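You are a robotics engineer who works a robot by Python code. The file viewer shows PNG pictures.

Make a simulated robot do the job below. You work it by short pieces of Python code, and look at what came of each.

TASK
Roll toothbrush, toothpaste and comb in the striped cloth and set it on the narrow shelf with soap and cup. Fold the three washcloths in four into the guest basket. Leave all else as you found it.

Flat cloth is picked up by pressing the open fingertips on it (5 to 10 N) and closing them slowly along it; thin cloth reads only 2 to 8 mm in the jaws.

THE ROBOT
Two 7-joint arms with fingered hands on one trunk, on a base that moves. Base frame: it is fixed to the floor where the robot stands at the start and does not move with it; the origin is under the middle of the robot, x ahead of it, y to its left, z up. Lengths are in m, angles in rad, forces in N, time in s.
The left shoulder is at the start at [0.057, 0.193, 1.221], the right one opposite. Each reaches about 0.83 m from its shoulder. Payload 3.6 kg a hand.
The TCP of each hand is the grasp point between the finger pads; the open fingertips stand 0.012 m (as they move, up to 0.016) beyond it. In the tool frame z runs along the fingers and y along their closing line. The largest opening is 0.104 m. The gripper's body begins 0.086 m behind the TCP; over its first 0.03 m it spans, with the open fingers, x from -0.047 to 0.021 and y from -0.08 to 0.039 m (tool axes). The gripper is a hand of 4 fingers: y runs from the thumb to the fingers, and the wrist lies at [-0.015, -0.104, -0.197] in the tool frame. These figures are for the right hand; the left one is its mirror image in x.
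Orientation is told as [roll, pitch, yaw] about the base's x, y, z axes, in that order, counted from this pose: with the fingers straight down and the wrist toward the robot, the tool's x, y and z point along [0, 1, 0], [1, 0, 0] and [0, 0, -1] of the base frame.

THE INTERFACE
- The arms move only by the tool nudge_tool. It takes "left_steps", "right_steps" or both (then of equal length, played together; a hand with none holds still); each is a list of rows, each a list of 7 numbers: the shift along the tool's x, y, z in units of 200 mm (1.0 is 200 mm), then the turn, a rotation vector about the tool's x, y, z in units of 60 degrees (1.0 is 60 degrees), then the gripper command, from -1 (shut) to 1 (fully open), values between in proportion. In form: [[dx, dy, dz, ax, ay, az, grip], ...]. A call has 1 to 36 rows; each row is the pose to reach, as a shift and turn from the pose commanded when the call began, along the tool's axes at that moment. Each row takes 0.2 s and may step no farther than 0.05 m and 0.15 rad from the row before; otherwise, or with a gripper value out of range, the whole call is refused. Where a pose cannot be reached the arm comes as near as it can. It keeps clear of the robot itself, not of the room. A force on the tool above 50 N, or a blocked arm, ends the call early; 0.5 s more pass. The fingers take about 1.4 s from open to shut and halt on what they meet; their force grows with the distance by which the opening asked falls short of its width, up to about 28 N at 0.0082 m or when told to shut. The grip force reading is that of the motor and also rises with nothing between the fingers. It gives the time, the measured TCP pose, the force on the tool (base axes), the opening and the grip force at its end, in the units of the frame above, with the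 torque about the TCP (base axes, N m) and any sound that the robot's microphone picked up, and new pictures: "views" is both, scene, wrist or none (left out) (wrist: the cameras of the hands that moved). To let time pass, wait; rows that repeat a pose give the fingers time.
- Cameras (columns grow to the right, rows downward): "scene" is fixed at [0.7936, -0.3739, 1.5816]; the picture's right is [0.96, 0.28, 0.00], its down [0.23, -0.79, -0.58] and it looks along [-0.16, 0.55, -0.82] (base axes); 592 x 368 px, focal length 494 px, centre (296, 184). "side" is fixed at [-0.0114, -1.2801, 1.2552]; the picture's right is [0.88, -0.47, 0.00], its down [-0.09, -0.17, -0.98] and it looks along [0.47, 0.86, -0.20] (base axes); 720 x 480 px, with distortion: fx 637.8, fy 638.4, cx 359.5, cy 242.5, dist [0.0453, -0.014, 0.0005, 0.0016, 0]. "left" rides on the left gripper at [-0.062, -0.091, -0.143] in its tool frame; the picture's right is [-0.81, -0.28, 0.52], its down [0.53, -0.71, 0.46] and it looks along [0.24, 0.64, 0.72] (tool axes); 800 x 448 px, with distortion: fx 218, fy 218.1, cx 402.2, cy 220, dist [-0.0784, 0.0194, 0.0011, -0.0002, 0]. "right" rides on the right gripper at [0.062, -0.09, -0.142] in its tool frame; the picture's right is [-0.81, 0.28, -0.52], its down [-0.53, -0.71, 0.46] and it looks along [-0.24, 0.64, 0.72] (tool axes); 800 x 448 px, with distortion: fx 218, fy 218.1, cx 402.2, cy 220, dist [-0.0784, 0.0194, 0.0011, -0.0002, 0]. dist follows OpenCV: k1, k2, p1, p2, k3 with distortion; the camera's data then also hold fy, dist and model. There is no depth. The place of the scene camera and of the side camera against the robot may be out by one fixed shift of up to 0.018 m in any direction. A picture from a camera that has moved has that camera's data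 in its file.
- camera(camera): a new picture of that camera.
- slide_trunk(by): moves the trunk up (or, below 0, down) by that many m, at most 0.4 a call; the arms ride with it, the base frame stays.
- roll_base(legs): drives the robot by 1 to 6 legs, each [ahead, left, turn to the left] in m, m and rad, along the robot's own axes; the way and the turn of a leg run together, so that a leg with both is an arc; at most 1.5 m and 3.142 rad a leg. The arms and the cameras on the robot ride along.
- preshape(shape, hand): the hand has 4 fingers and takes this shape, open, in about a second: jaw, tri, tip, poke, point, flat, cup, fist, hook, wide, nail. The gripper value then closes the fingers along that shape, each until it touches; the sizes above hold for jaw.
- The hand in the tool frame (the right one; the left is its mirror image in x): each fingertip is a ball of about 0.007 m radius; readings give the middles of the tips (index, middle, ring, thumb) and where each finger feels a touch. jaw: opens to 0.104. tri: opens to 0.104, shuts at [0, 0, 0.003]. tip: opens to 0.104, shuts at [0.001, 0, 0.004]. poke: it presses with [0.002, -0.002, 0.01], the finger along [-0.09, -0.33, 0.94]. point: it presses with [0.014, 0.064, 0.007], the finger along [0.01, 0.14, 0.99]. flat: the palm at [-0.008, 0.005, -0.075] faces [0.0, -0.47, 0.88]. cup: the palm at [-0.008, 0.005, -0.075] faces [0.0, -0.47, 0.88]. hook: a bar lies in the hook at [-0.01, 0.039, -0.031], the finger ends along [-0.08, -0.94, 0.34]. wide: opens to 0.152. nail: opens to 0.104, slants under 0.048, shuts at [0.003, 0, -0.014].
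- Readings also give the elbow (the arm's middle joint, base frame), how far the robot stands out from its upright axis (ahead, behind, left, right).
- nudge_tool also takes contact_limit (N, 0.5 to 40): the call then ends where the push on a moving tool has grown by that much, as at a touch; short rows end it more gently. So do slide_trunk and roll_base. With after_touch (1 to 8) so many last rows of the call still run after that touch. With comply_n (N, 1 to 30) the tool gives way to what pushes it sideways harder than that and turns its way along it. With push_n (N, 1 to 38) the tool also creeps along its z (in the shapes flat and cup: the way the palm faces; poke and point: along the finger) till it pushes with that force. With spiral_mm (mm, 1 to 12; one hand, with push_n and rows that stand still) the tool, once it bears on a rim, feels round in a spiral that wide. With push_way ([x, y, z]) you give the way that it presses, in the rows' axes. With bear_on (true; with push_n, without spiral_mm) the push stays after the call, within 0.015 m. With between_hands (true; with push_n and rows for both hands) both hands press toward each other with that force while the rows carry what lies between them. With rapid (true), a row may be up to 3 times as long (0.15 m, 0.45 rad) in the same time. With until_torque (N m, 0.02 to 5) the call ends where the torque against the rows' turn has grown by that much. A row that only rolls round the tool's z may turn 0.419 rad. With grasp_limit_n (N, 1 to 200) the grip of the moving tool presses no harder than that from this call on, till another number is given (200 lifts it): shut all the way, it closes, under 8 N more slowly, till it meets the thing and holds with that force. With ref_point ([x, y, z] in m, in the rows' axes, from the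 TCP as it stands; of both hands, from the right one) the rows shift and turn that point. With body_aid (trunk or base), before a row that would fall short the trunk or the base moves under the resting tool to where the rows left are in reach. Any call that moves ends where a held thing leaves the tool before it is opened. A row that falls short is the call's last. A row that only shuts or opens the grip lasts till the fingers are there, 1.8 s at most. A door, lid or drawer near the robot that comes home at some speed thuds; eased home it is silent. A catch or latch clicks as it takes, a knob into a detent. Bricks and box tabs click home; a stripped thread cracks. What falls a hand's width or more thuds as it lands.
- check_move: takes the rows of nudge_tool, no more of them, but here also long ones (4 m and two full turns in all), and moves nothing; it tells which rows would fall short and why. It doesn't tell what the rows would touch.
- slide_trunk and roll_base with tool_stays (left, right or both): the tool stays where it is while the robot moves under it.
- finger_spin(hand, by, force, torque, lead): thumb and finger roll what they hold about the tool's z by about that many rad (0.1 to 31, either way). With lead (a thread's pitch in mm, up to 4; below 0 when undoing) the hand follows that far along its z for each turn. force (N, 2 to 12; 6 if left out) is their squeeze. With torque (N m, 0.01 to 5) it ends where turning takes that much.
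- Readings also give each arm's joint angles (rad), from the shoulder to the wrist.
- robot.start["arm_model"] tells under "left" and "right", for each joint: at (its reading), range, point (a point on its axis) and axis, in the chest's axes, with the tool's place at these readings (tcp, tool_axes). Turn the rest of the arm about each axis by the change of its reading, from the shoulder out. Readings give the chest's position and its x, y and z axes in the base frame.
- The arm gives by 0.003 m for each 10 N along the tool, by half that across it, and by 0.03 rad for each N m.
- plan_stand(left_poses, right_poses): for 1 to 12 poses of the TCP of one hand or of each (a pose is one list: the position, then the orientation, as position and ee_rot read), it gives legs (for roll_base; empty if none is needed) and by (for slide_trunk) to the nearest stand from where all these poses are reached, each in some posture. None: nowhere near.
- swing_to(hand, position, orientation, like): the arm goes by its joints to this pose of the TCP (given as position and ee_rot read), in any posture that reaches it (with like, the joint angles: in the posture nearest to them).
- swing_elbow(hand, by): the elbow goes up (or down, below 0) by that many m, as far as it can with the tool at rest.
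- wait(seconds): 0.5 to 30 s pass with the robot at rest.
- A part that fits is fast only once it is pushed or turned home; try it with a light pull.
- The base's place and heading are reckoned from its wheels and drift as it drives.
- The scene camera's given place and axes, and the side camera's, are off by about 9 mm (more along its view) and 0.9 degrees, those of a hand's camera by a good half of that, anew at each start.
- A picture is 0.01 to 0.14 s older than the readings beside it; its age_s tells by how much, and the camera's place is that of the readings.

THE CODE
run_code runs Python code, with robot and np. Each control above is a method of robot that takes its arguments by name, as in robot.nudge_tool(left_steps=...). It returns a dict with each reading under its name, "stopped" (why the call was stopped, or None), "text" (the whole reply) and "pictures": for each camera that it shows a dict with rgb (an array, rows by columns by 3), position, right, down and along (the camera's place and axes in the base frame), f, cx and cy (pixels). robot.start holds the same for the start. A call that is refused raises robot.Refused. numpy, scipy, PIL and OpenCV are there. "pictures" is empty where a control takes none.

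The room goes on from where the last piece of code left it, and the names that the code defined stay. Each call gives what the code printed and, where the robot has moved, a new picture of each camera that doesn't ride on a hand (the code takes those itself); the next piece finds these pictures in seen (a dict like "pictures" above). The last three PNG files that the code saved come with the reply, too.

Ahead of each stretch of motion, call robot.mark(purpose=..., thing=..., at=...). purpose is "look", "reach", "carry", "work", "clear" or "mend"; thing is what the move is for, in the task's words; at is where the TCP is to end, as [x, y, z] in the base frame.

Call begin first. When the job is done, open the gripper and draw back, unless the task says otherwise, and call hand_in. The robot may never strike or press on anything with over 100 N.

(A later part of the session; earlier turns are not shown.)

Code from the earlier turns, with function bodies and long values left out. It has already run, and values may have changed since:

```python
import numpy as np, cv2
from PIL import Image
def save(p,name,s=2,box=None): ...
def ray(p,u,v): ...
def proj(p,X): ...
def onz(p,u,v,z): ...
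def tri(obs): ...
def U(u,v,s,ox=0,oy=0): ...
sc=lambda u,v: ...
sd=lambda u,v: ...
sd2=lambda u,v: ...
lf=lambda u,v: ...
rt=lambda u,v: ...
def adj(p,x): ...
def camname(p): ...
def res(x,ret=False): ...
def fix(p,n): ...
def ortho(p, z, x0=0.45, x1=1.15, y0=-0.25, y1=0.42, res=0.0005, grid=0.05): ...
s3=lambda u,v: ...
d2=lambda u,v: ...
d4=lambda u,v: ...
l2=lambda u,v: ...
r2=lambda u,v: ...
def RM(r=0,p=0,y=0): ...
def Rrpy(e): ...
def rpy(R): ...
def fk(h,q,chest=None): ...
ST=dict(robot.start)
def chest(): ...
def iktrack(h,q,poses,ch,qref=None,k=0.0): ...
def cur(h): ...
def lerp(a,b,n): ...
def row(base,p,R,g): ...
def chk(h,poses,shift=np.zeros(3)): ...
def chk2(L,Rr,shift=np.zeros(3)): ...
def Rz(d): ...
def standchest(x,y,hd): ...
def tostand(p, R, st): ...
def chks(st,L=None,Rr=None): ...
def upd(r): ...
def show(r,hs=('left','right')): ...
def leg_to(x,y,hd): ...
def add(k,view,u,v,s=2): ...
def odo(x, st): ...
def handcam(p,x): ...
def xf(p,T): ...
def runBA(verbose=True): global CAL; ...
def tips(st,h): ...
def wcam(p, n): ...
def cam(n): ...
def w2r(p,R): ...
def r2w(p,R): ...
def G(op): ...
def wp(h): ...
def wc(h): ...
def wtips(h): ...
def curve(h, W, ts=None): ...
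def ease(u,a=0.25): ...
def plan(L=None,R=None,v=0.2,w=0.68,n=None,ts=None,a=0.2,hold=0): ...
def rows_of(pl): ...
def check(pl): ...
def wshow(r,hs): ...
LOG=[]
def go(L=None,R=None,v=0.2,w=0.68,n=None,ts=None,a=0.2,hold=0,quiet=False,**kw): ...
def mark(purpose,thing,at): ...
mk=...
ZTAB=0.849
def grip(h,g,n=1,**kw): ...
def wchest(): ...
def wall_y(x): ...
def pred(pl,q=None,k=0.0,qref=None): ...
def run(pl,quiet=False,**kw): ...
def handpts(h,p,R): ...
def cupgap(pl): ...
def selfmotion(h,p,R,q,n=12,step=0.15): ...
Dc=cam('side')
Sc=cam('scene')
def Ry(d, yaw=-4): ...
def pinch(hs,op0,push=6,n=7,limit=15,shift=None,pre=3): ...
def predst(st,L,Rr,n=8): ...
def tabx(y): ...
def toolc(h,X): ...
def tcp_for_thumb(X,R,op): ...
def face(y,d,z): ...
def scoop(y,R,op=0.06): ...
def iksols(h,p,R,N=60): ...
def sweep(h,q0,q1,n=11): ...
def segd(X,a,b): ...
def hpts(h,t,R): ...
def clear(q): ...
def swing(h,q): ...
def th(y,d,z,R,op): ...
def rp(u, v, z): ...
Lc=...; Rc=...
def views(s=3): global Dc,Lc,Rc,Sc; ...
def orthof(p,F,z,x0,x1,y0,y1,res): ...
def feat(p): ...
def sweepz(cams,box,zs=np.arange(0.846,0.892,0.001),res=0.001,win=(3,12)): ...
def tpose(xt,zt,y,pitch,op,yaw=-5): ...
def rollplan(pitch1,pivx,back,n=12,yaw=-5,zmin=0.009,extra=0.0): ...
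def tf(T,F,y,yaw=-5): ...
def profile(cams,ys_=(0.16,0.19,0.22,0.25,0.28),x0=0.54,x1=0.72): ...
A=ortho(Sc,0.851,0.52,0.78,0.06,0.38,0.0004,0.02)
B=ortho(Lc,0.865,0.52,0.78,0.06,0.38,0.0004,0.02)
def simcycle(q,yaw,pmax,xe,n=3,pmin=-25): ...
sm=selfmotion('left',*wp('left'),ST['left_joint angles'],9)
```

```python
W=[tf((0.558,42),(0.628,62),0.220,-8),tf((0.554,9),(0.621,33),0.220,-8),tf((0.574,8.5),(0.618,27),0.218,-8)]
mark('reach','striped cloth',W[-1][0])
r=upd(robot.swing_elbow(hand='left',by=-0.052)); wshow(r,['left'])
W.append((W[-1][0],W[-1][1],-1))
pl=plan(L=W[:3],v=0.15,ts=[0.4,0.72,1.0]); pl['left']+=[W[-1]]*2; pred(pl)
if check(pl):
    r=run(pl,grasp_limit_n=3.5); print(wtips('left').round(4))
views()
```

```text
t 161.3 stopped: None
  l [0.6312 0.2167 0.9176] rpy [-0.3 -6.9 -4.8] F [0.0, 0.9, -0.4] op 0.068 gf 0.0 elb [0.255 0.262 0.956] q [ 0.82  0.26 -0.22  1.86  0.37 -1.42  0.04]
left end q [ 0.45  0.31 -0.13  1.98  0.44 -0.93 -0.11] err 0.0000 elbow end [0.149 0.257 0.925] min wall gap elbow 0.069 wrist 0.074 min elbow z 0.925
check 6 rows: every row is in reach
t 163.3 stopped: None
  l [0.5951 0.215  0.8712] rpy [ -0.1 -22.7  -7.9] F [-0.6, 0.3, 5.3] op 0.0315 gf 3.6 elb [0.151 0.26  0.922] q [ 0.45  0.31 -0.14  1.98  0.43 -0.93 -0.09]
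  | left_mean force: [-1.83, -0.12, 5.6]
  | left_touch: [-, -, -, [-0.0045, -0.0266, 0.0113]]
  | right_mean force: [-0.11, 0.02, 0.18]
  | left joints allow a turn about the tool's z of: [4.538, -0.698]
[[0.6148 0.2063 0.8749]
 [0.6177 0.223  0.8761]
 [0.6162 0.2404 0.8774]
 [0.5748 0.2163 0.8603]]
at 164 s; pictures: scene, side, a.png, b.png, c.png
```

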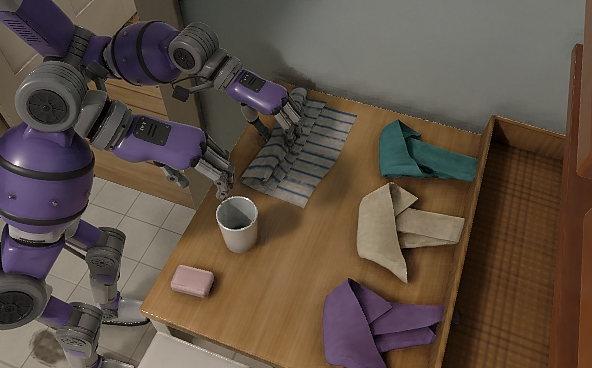

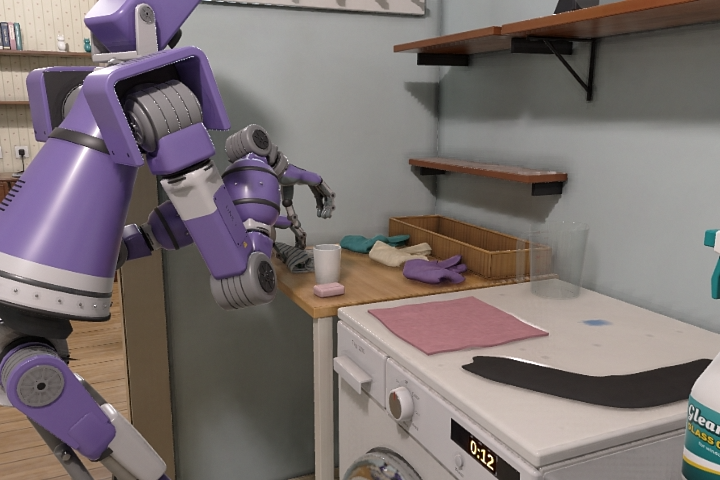

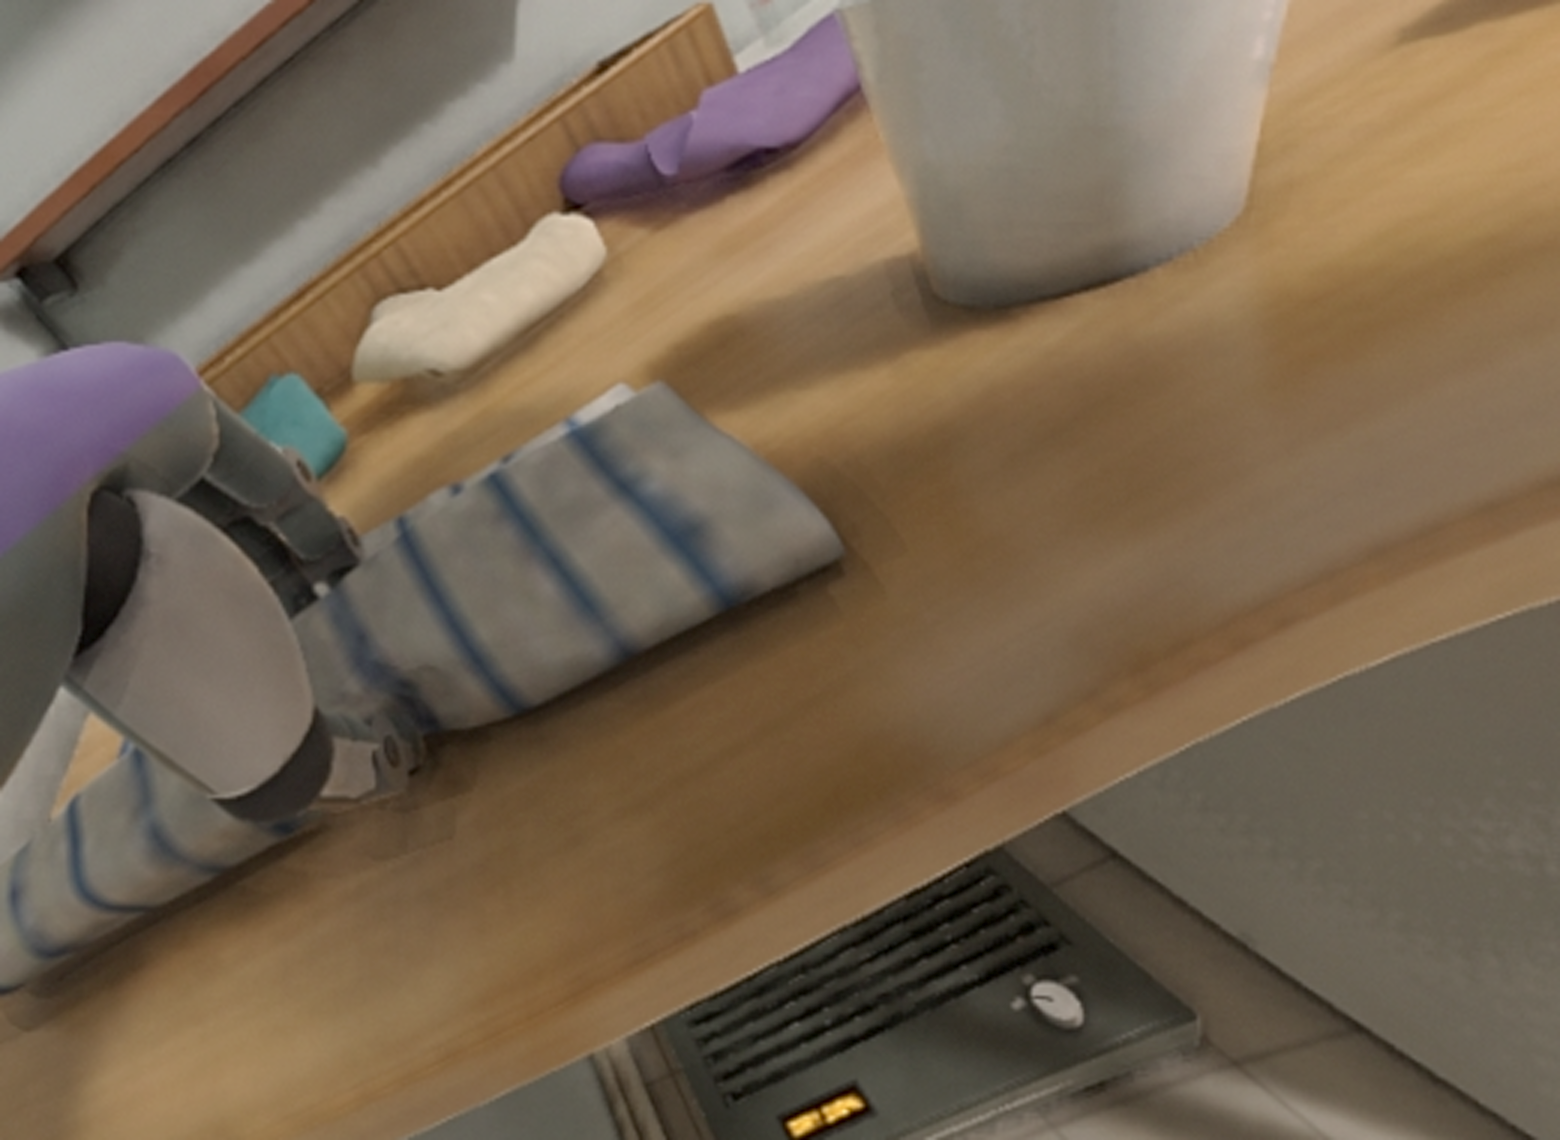

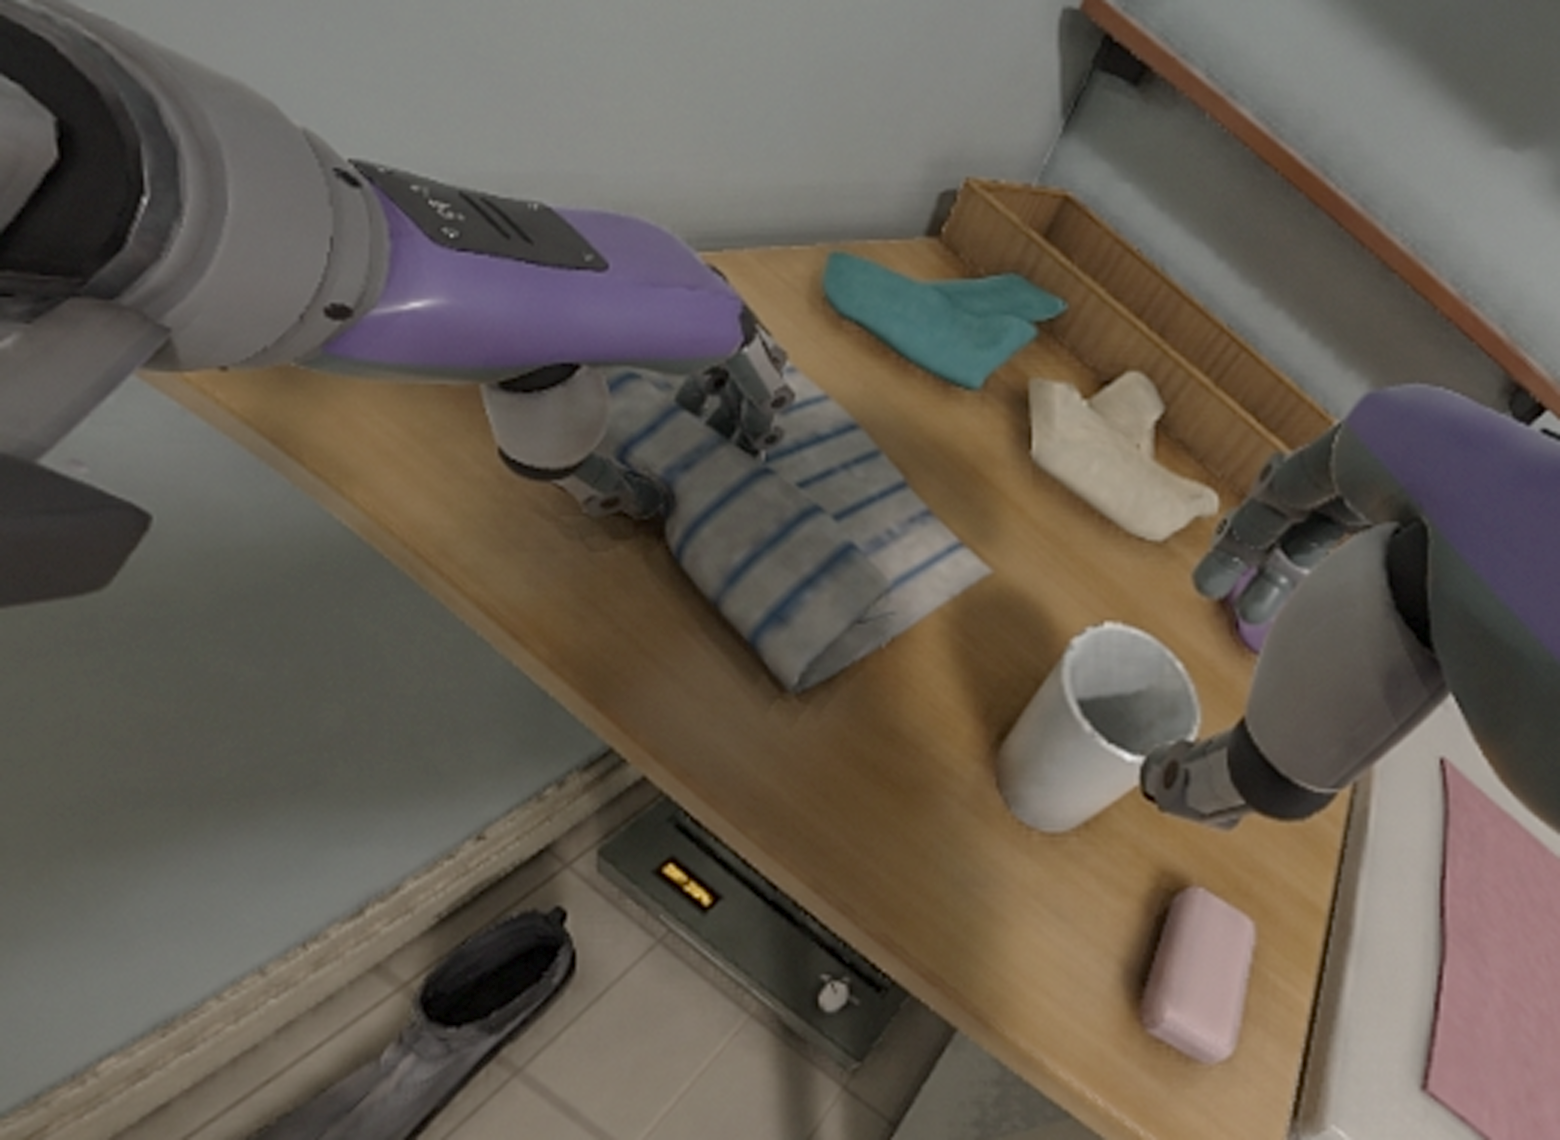

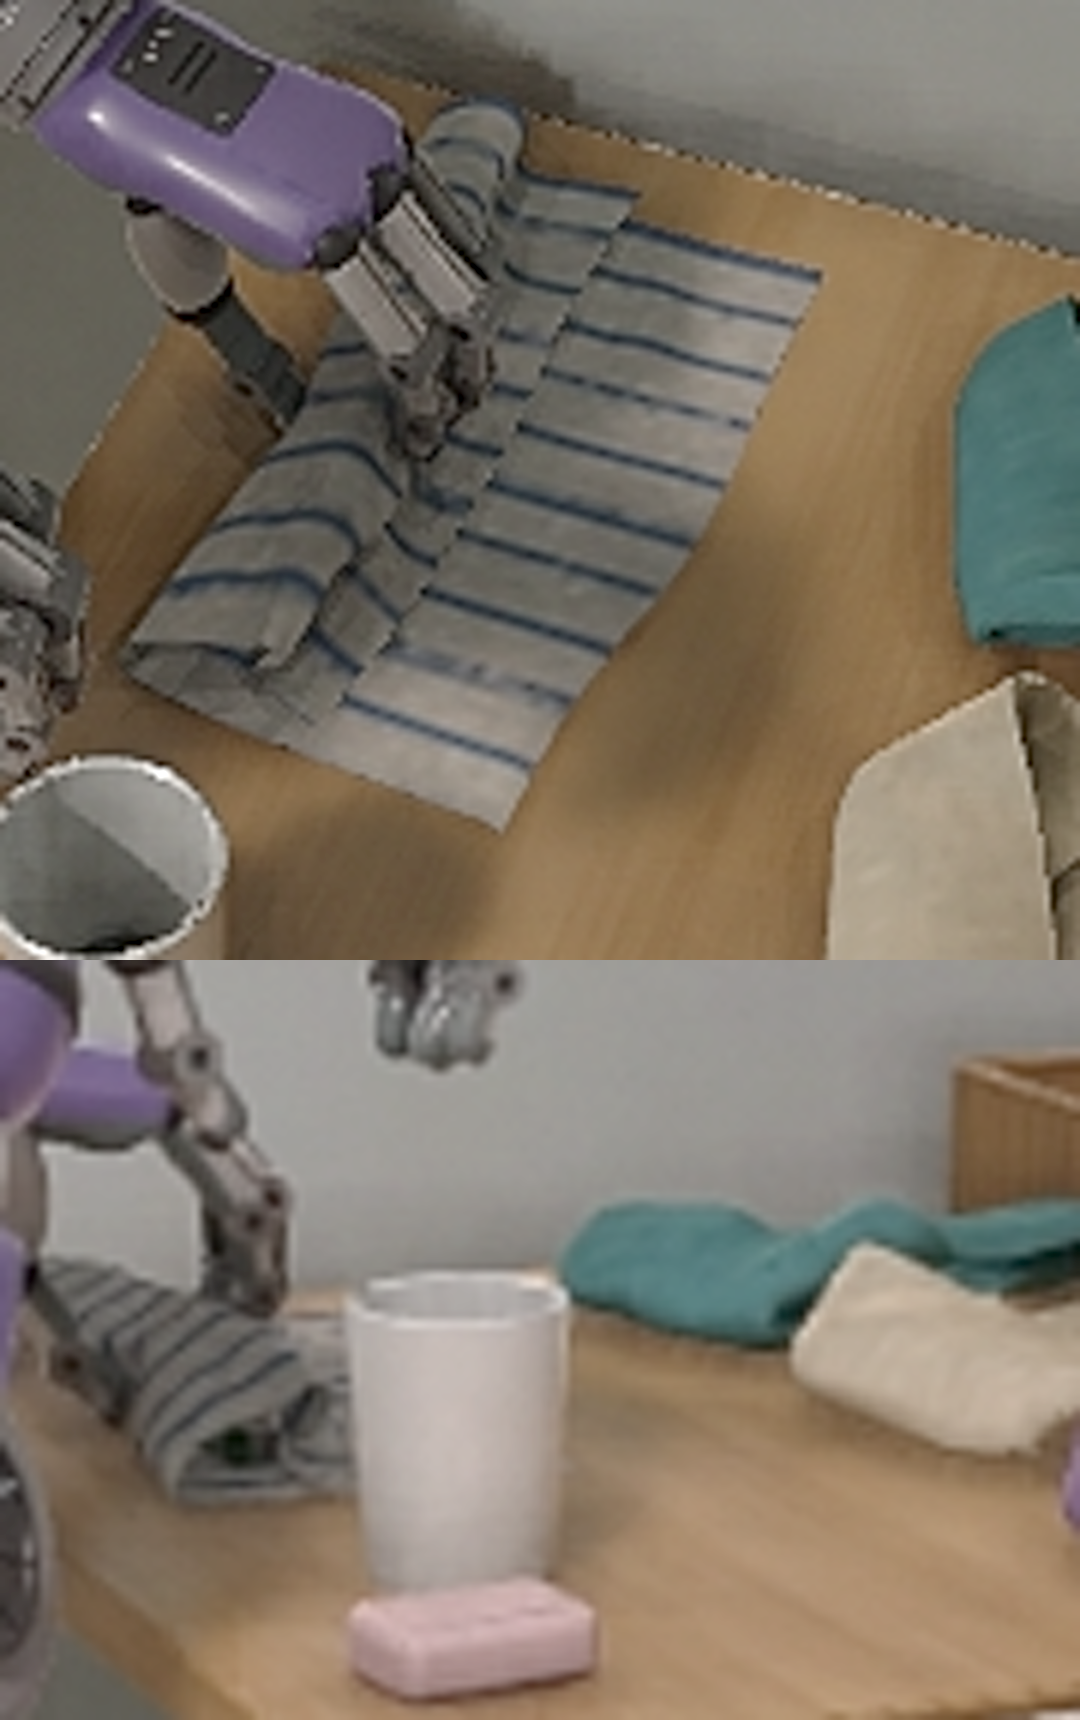

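```python
pl=rollplan(46,0.607,0.0,n=12,yaw=-8,zmin=0.0115,extra=0.003)
for p,R,g in pl['left'][1::2]: print(p.round(4),((p+np.array(ST['left_fingertips'])@R.T)[[0,3]][:,[0,2]]-[0,ZTAB]).round(4).tolist())
pred(pl)
if check(pl):
    mark('work','striped cloth',pl['left'][-1][0])
    r=run(pl); print(wtips('left').round(4))
views()
```

```text
[0.5974 0.2147 0.8726] [[0.6173, 0.0251], [0.5761, 0.0148]]
[0.6031 0.2139 0.8749] [[0.6227, 0.0222], [0.5803, 0.0226]]
[0.6091 0.213  0.8757] [[0.6272, 0.0181], [0.5862, 0.0291]]
[0.6149 0.2122 0.875 ] [[0.6304, 0.0129], [0.5934, 0.0341]]
[0.6202 0.2115 0.8772] [[0.632, 0.0115], [0.6012, 0.0413]]
[0.6222 0.2112 0.8785] [[0.6322, 0.0116], [0.6047, 0.0445]]
left end q [ 1.44  0.04 -0.46  0.7   0.4  -1.83 -0.1 ] err 0.0002 elbow end [0.404 0.218 1.087] min wall gap elbow 0.067 wrist 0.074 min elbow z 0.927
check 12 rows: every row is in reach
t 166.4 stopped: None
  l [0.6228 0.2101 0.8795] rpy [ 0. 46. -8.] F [-0.4, 0.7, -0.4] op 0.021 gf 3.3 elb [0.405 0.236 1.095] q [ 1.49  0.11 -0.7   0.71  0.65 -1.79 -0.01]
  | left_touch: [-, -, -, [-0.0006, -0.0118, 0.0012]]
  | left joints allow a turn about the tool's z of: [0.349, -1.047]
[[0.6306 0.2035 0.8645]
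 [0.6317 0.2193 0.8652]
 [0.6348 0.236  0.8689]
 [0.6073 0.2107 0.8908]]
at 166 s; pictures: scene, side, a.png, b.png, c.png
```

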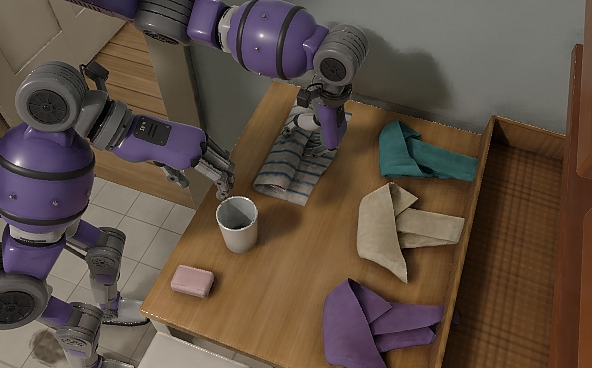

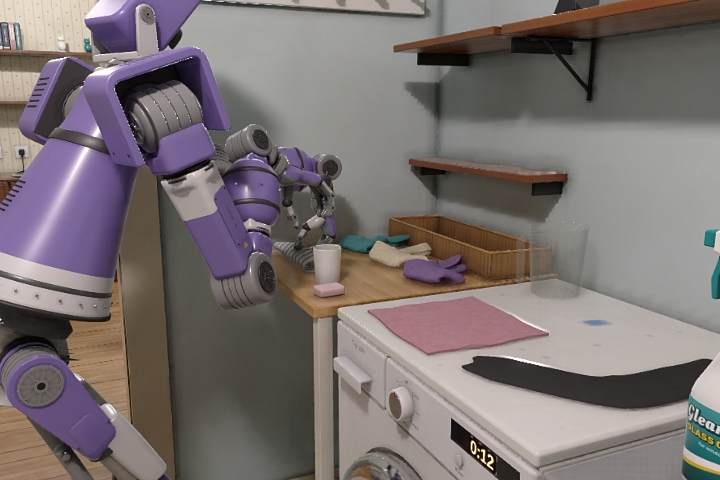

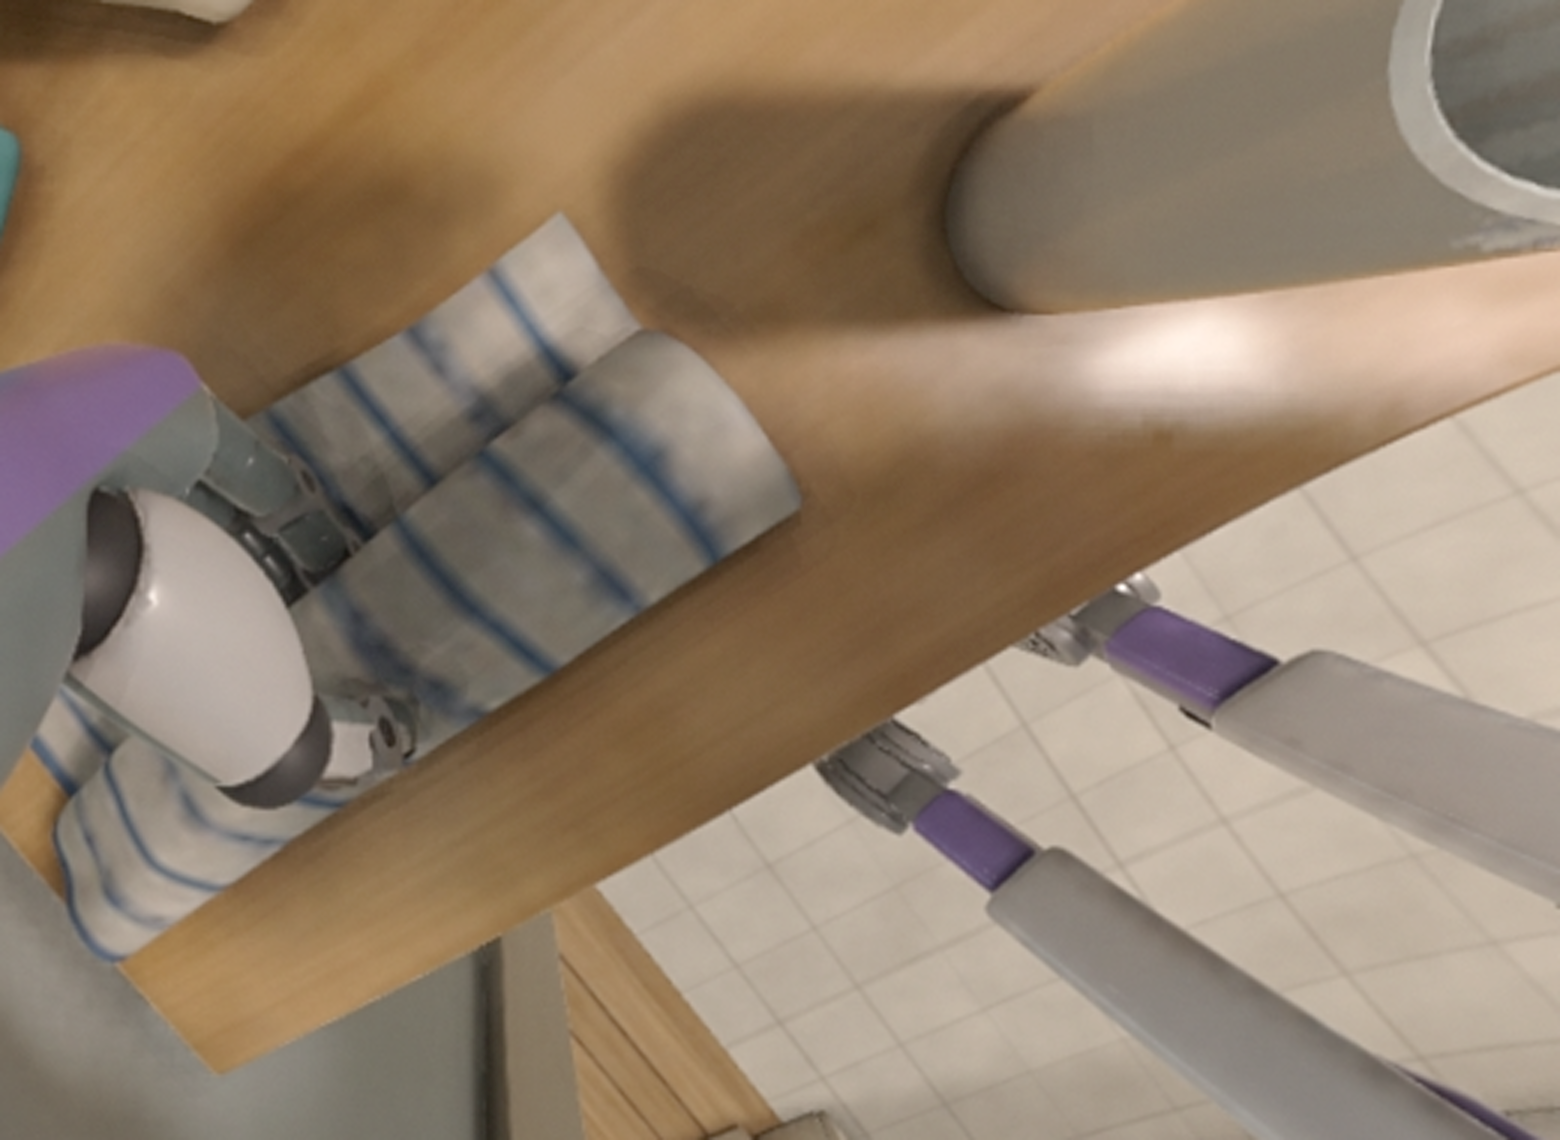

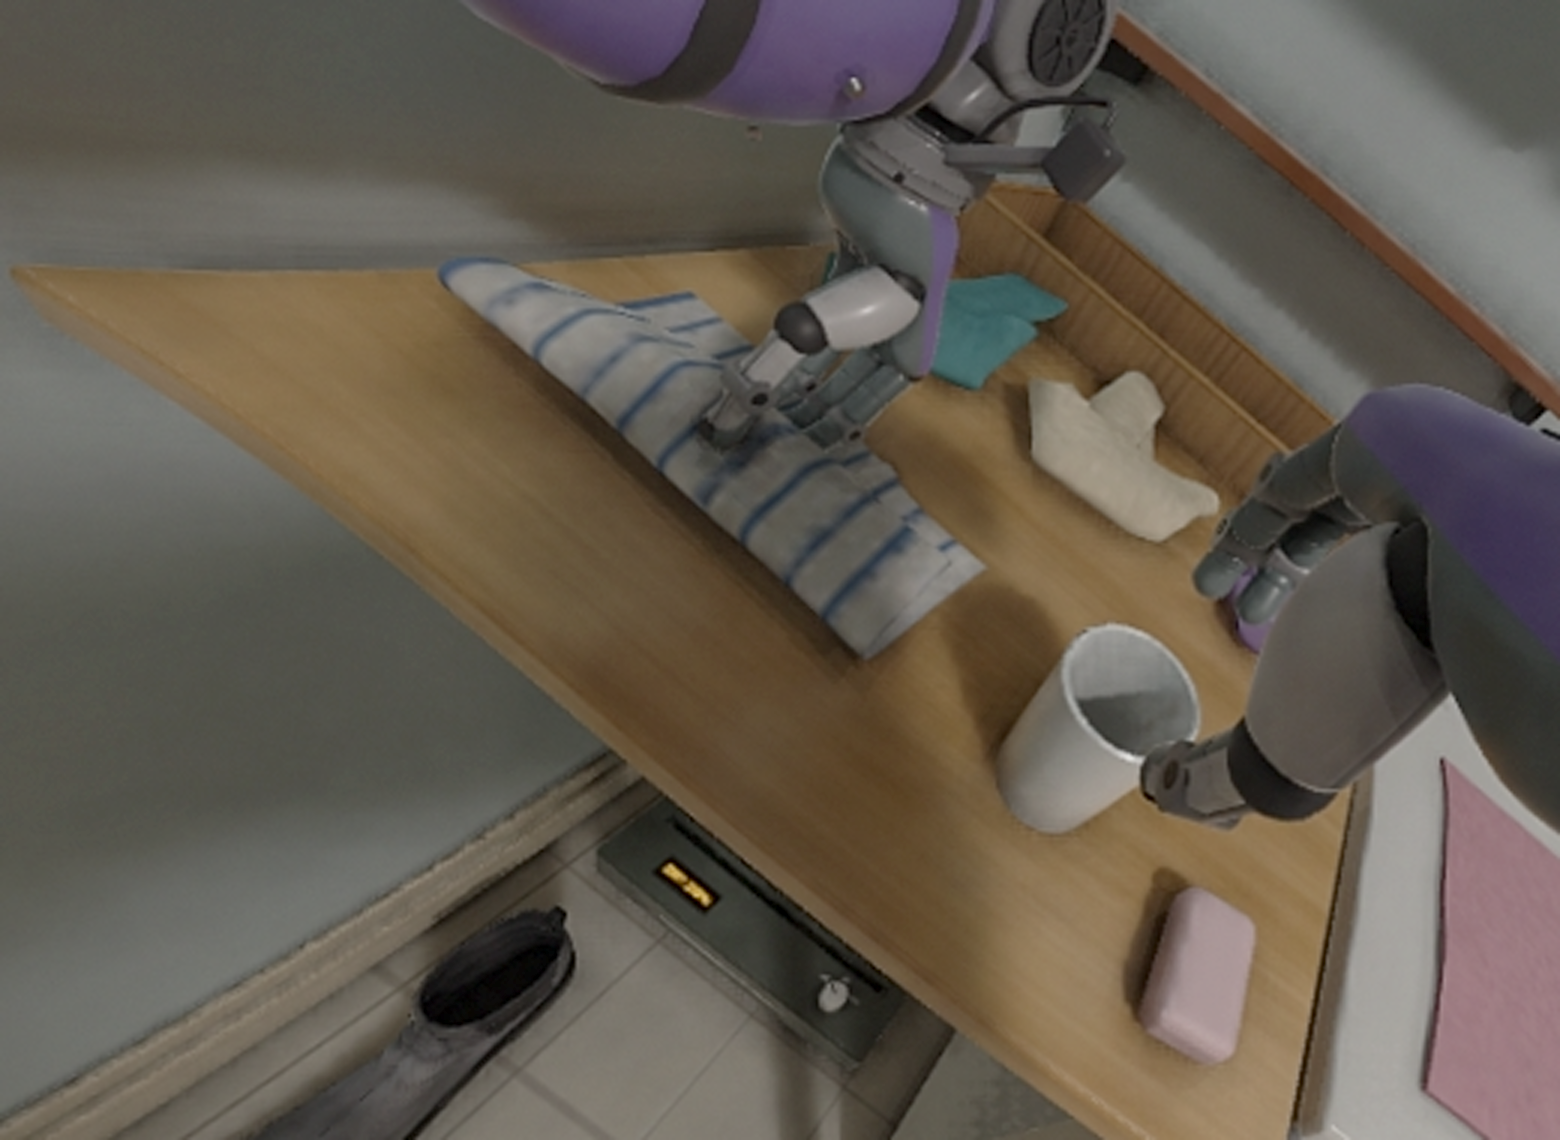

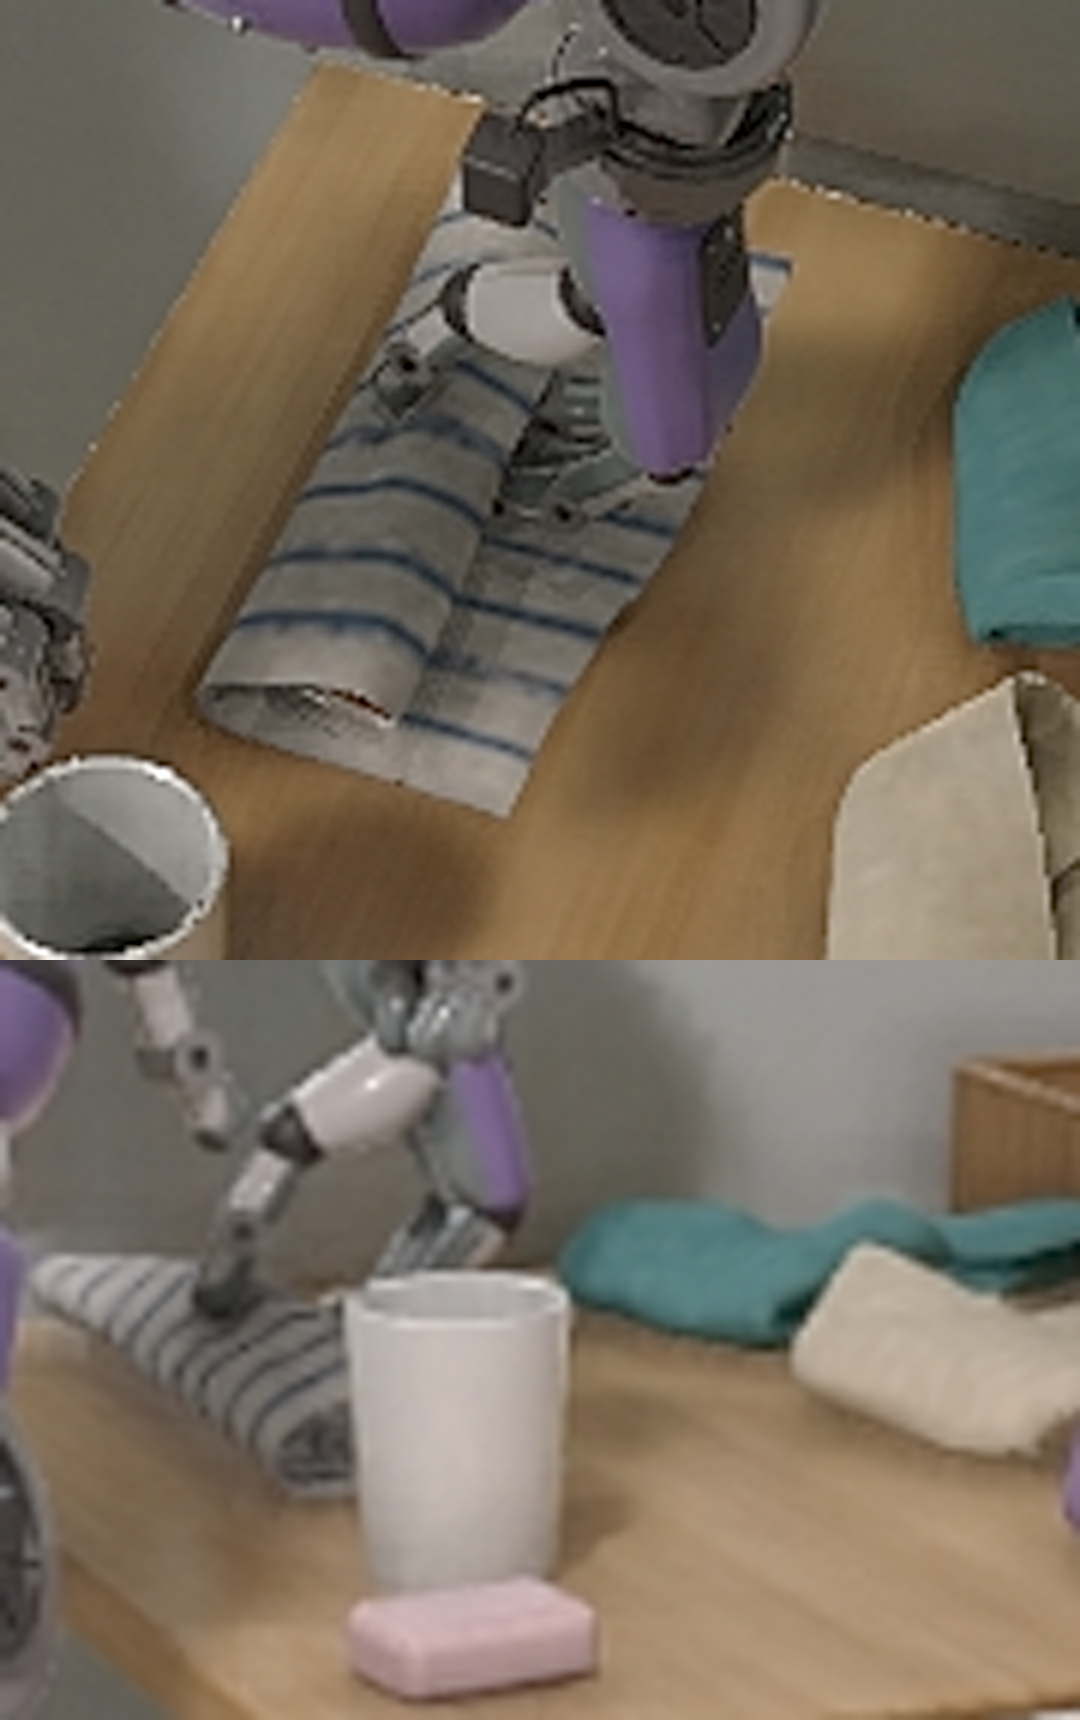

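```python
mk(Sc,None,'c.png',14,(240,150,320,215))
print('right end rear',tri([(Rc,*U(862,658,3,0,40)),(Sc,*U(196,695,6,220,70)),(Lc,*U(800,505,3,280,40))]))
print('right end front',tri([(Lc,*U(648,330,3,280,40)),(Sc,*U(392,725,6,220,70))]))
print('far corners',onz(Sc,*U(510,818,6,220,70),ZTAB),onz(Sc,*U(792,260,6,220,70),ZTAB))
A=ortho(Sc,0.851,0.52,0.78,0.06,0.38,0.0004,0.02); B=ortho(Lc,0.87,0.52,0.78,0.06,0.38,0.0004,0.02)
Image.fromarray(np.hstack([A,B])).save('b.png')
mk(Dc,None,'a.png',14,(262,235,342,285))
```

```text
right end rear (array([0.57879074, 0.09993905, 0.86304024]), [1.1, 0.9, 1.5])
right end front (array([0.63923961, 0.10195796, 0.8715206 ]), [0.2, 0.2])
far corners [0.67691658 0.09512953 0.849     ] [0.7058802  0.33601568 0.849     ]
at 166 s; pictures: c.png, b.png, a.png
```

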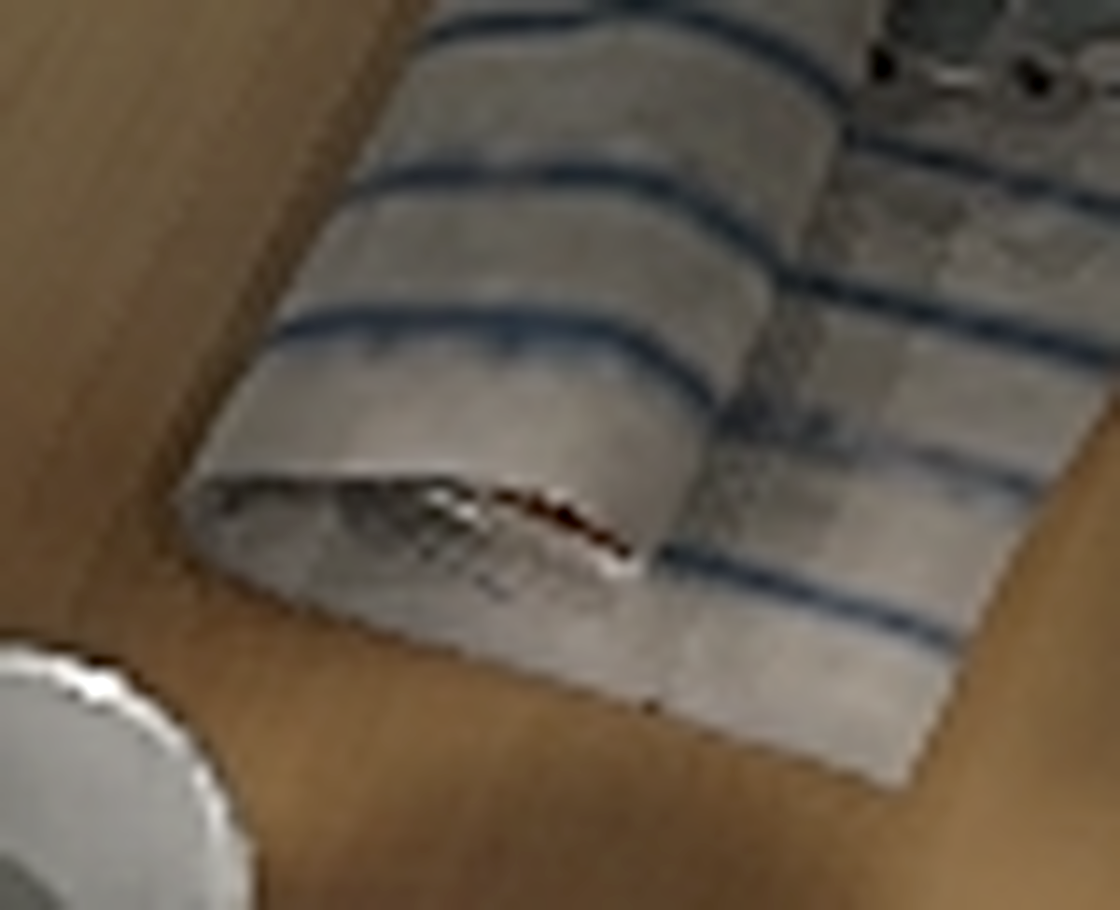

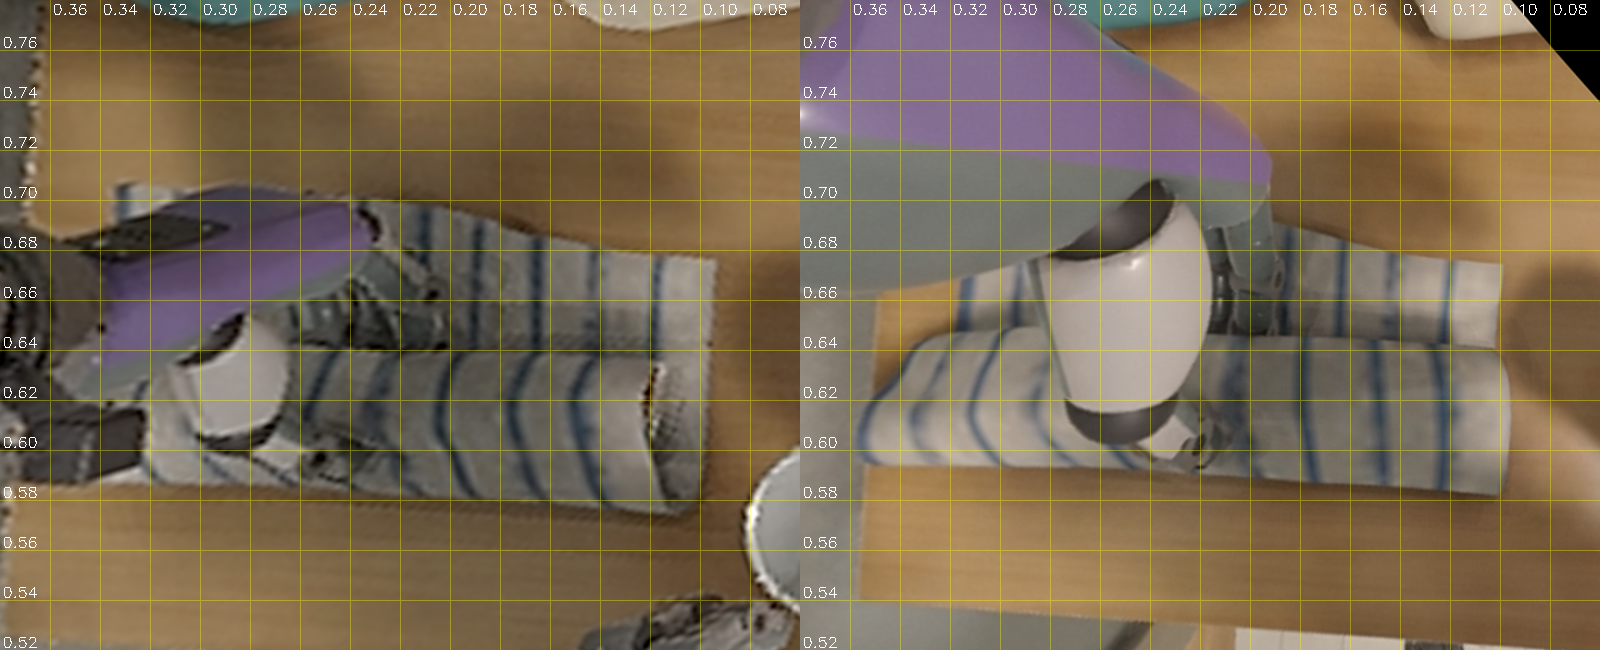

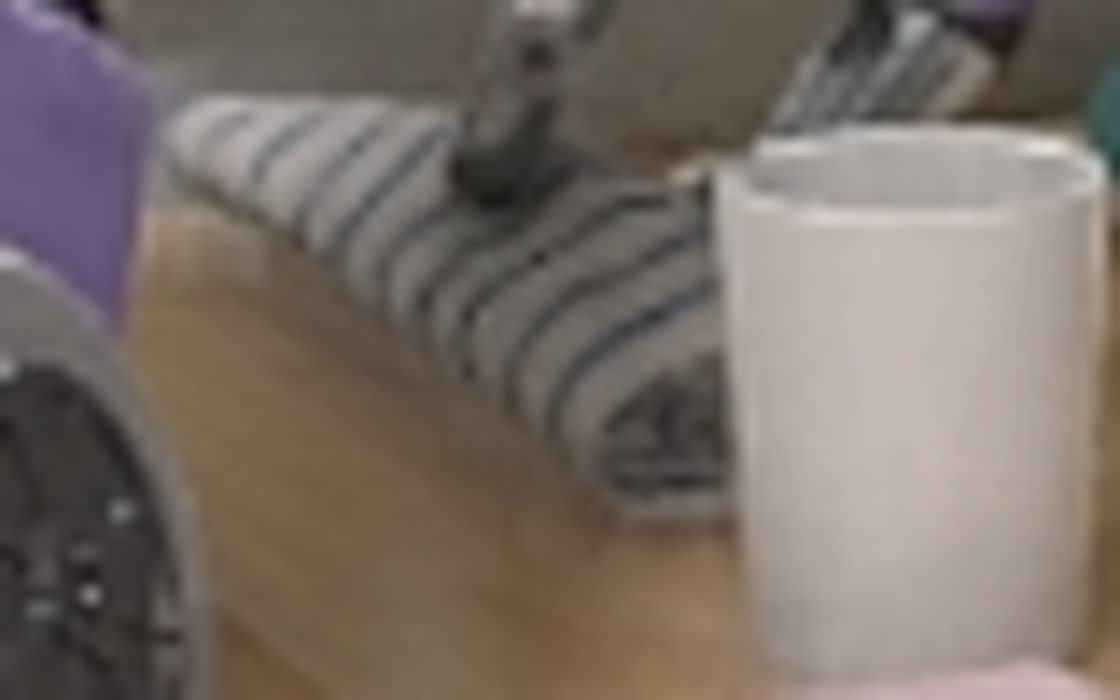

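```python
S0=wcam(robot.start['pictures']['scene'],'scene')
Image.fromarray(ortho(S0,0.853,0.48,0.98,-0.2,0.4,0.0004,0.05)).save('a.png')
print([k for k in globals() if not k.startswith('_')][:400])
```

```text
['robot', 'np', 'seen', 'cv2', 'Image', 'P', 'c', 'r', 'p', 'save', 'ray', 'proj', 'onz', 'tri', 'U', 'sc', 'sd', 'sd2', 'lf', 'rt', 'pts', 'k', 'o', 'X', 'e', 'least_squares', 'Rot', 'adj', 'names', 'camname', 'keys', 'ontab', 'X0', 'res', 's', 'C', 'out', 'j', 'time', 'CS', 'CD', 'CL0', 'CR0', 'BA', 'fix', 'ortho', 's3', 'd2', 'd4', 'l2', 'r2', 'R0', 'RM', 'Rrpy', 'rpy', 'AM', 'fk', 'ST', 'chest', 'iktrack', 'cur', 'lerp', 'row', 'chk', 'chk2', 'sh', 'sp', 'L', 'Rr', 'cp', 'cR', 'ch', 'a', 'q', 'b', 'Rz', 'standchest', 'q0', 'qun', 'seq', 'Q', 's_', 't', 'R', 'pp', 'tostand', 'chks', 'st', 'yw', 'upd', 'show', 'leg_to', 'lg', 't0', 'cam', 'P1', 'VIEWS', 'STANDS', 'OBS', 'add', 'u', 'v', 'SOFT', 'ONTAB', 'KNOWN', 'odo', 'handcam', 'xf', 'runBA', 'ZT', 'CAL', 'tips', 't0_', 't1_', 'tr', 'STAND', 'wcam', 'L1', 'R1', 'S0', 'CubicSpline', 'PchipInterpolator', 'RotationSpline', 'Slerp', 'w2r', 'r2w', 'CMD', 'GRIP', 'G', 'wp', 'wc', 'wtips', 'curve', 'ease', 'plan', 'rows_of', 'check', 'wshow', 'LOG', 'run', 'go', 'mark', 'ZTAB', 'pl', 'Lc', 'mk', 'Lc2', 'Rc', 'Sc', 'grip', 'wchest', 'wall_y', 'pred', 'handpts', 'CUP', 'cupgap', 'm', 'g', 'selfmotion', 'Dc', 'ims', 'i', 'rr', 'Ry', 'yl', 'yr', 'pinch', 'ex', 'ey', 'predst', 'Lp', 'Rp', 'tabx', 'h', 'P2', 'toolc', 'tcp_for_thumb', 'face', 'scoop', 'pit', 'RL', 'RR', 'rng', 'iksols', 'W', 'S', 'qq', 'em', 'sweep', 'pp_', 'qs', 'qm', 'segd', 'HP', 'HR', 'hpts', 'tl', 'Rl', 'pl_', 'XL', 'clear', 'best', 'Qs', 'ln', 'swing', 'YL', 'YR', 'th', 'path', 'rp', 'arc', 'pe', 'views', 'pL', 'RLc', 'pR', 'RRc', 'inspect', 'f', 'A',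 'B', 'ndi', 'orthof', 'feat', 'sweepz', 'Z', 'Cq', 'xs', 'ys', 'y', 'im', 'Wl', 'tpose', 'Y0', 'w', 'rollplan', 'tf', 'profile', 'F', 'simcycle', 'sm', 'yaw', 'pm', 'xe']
at 166 s; pictures: a.png
```

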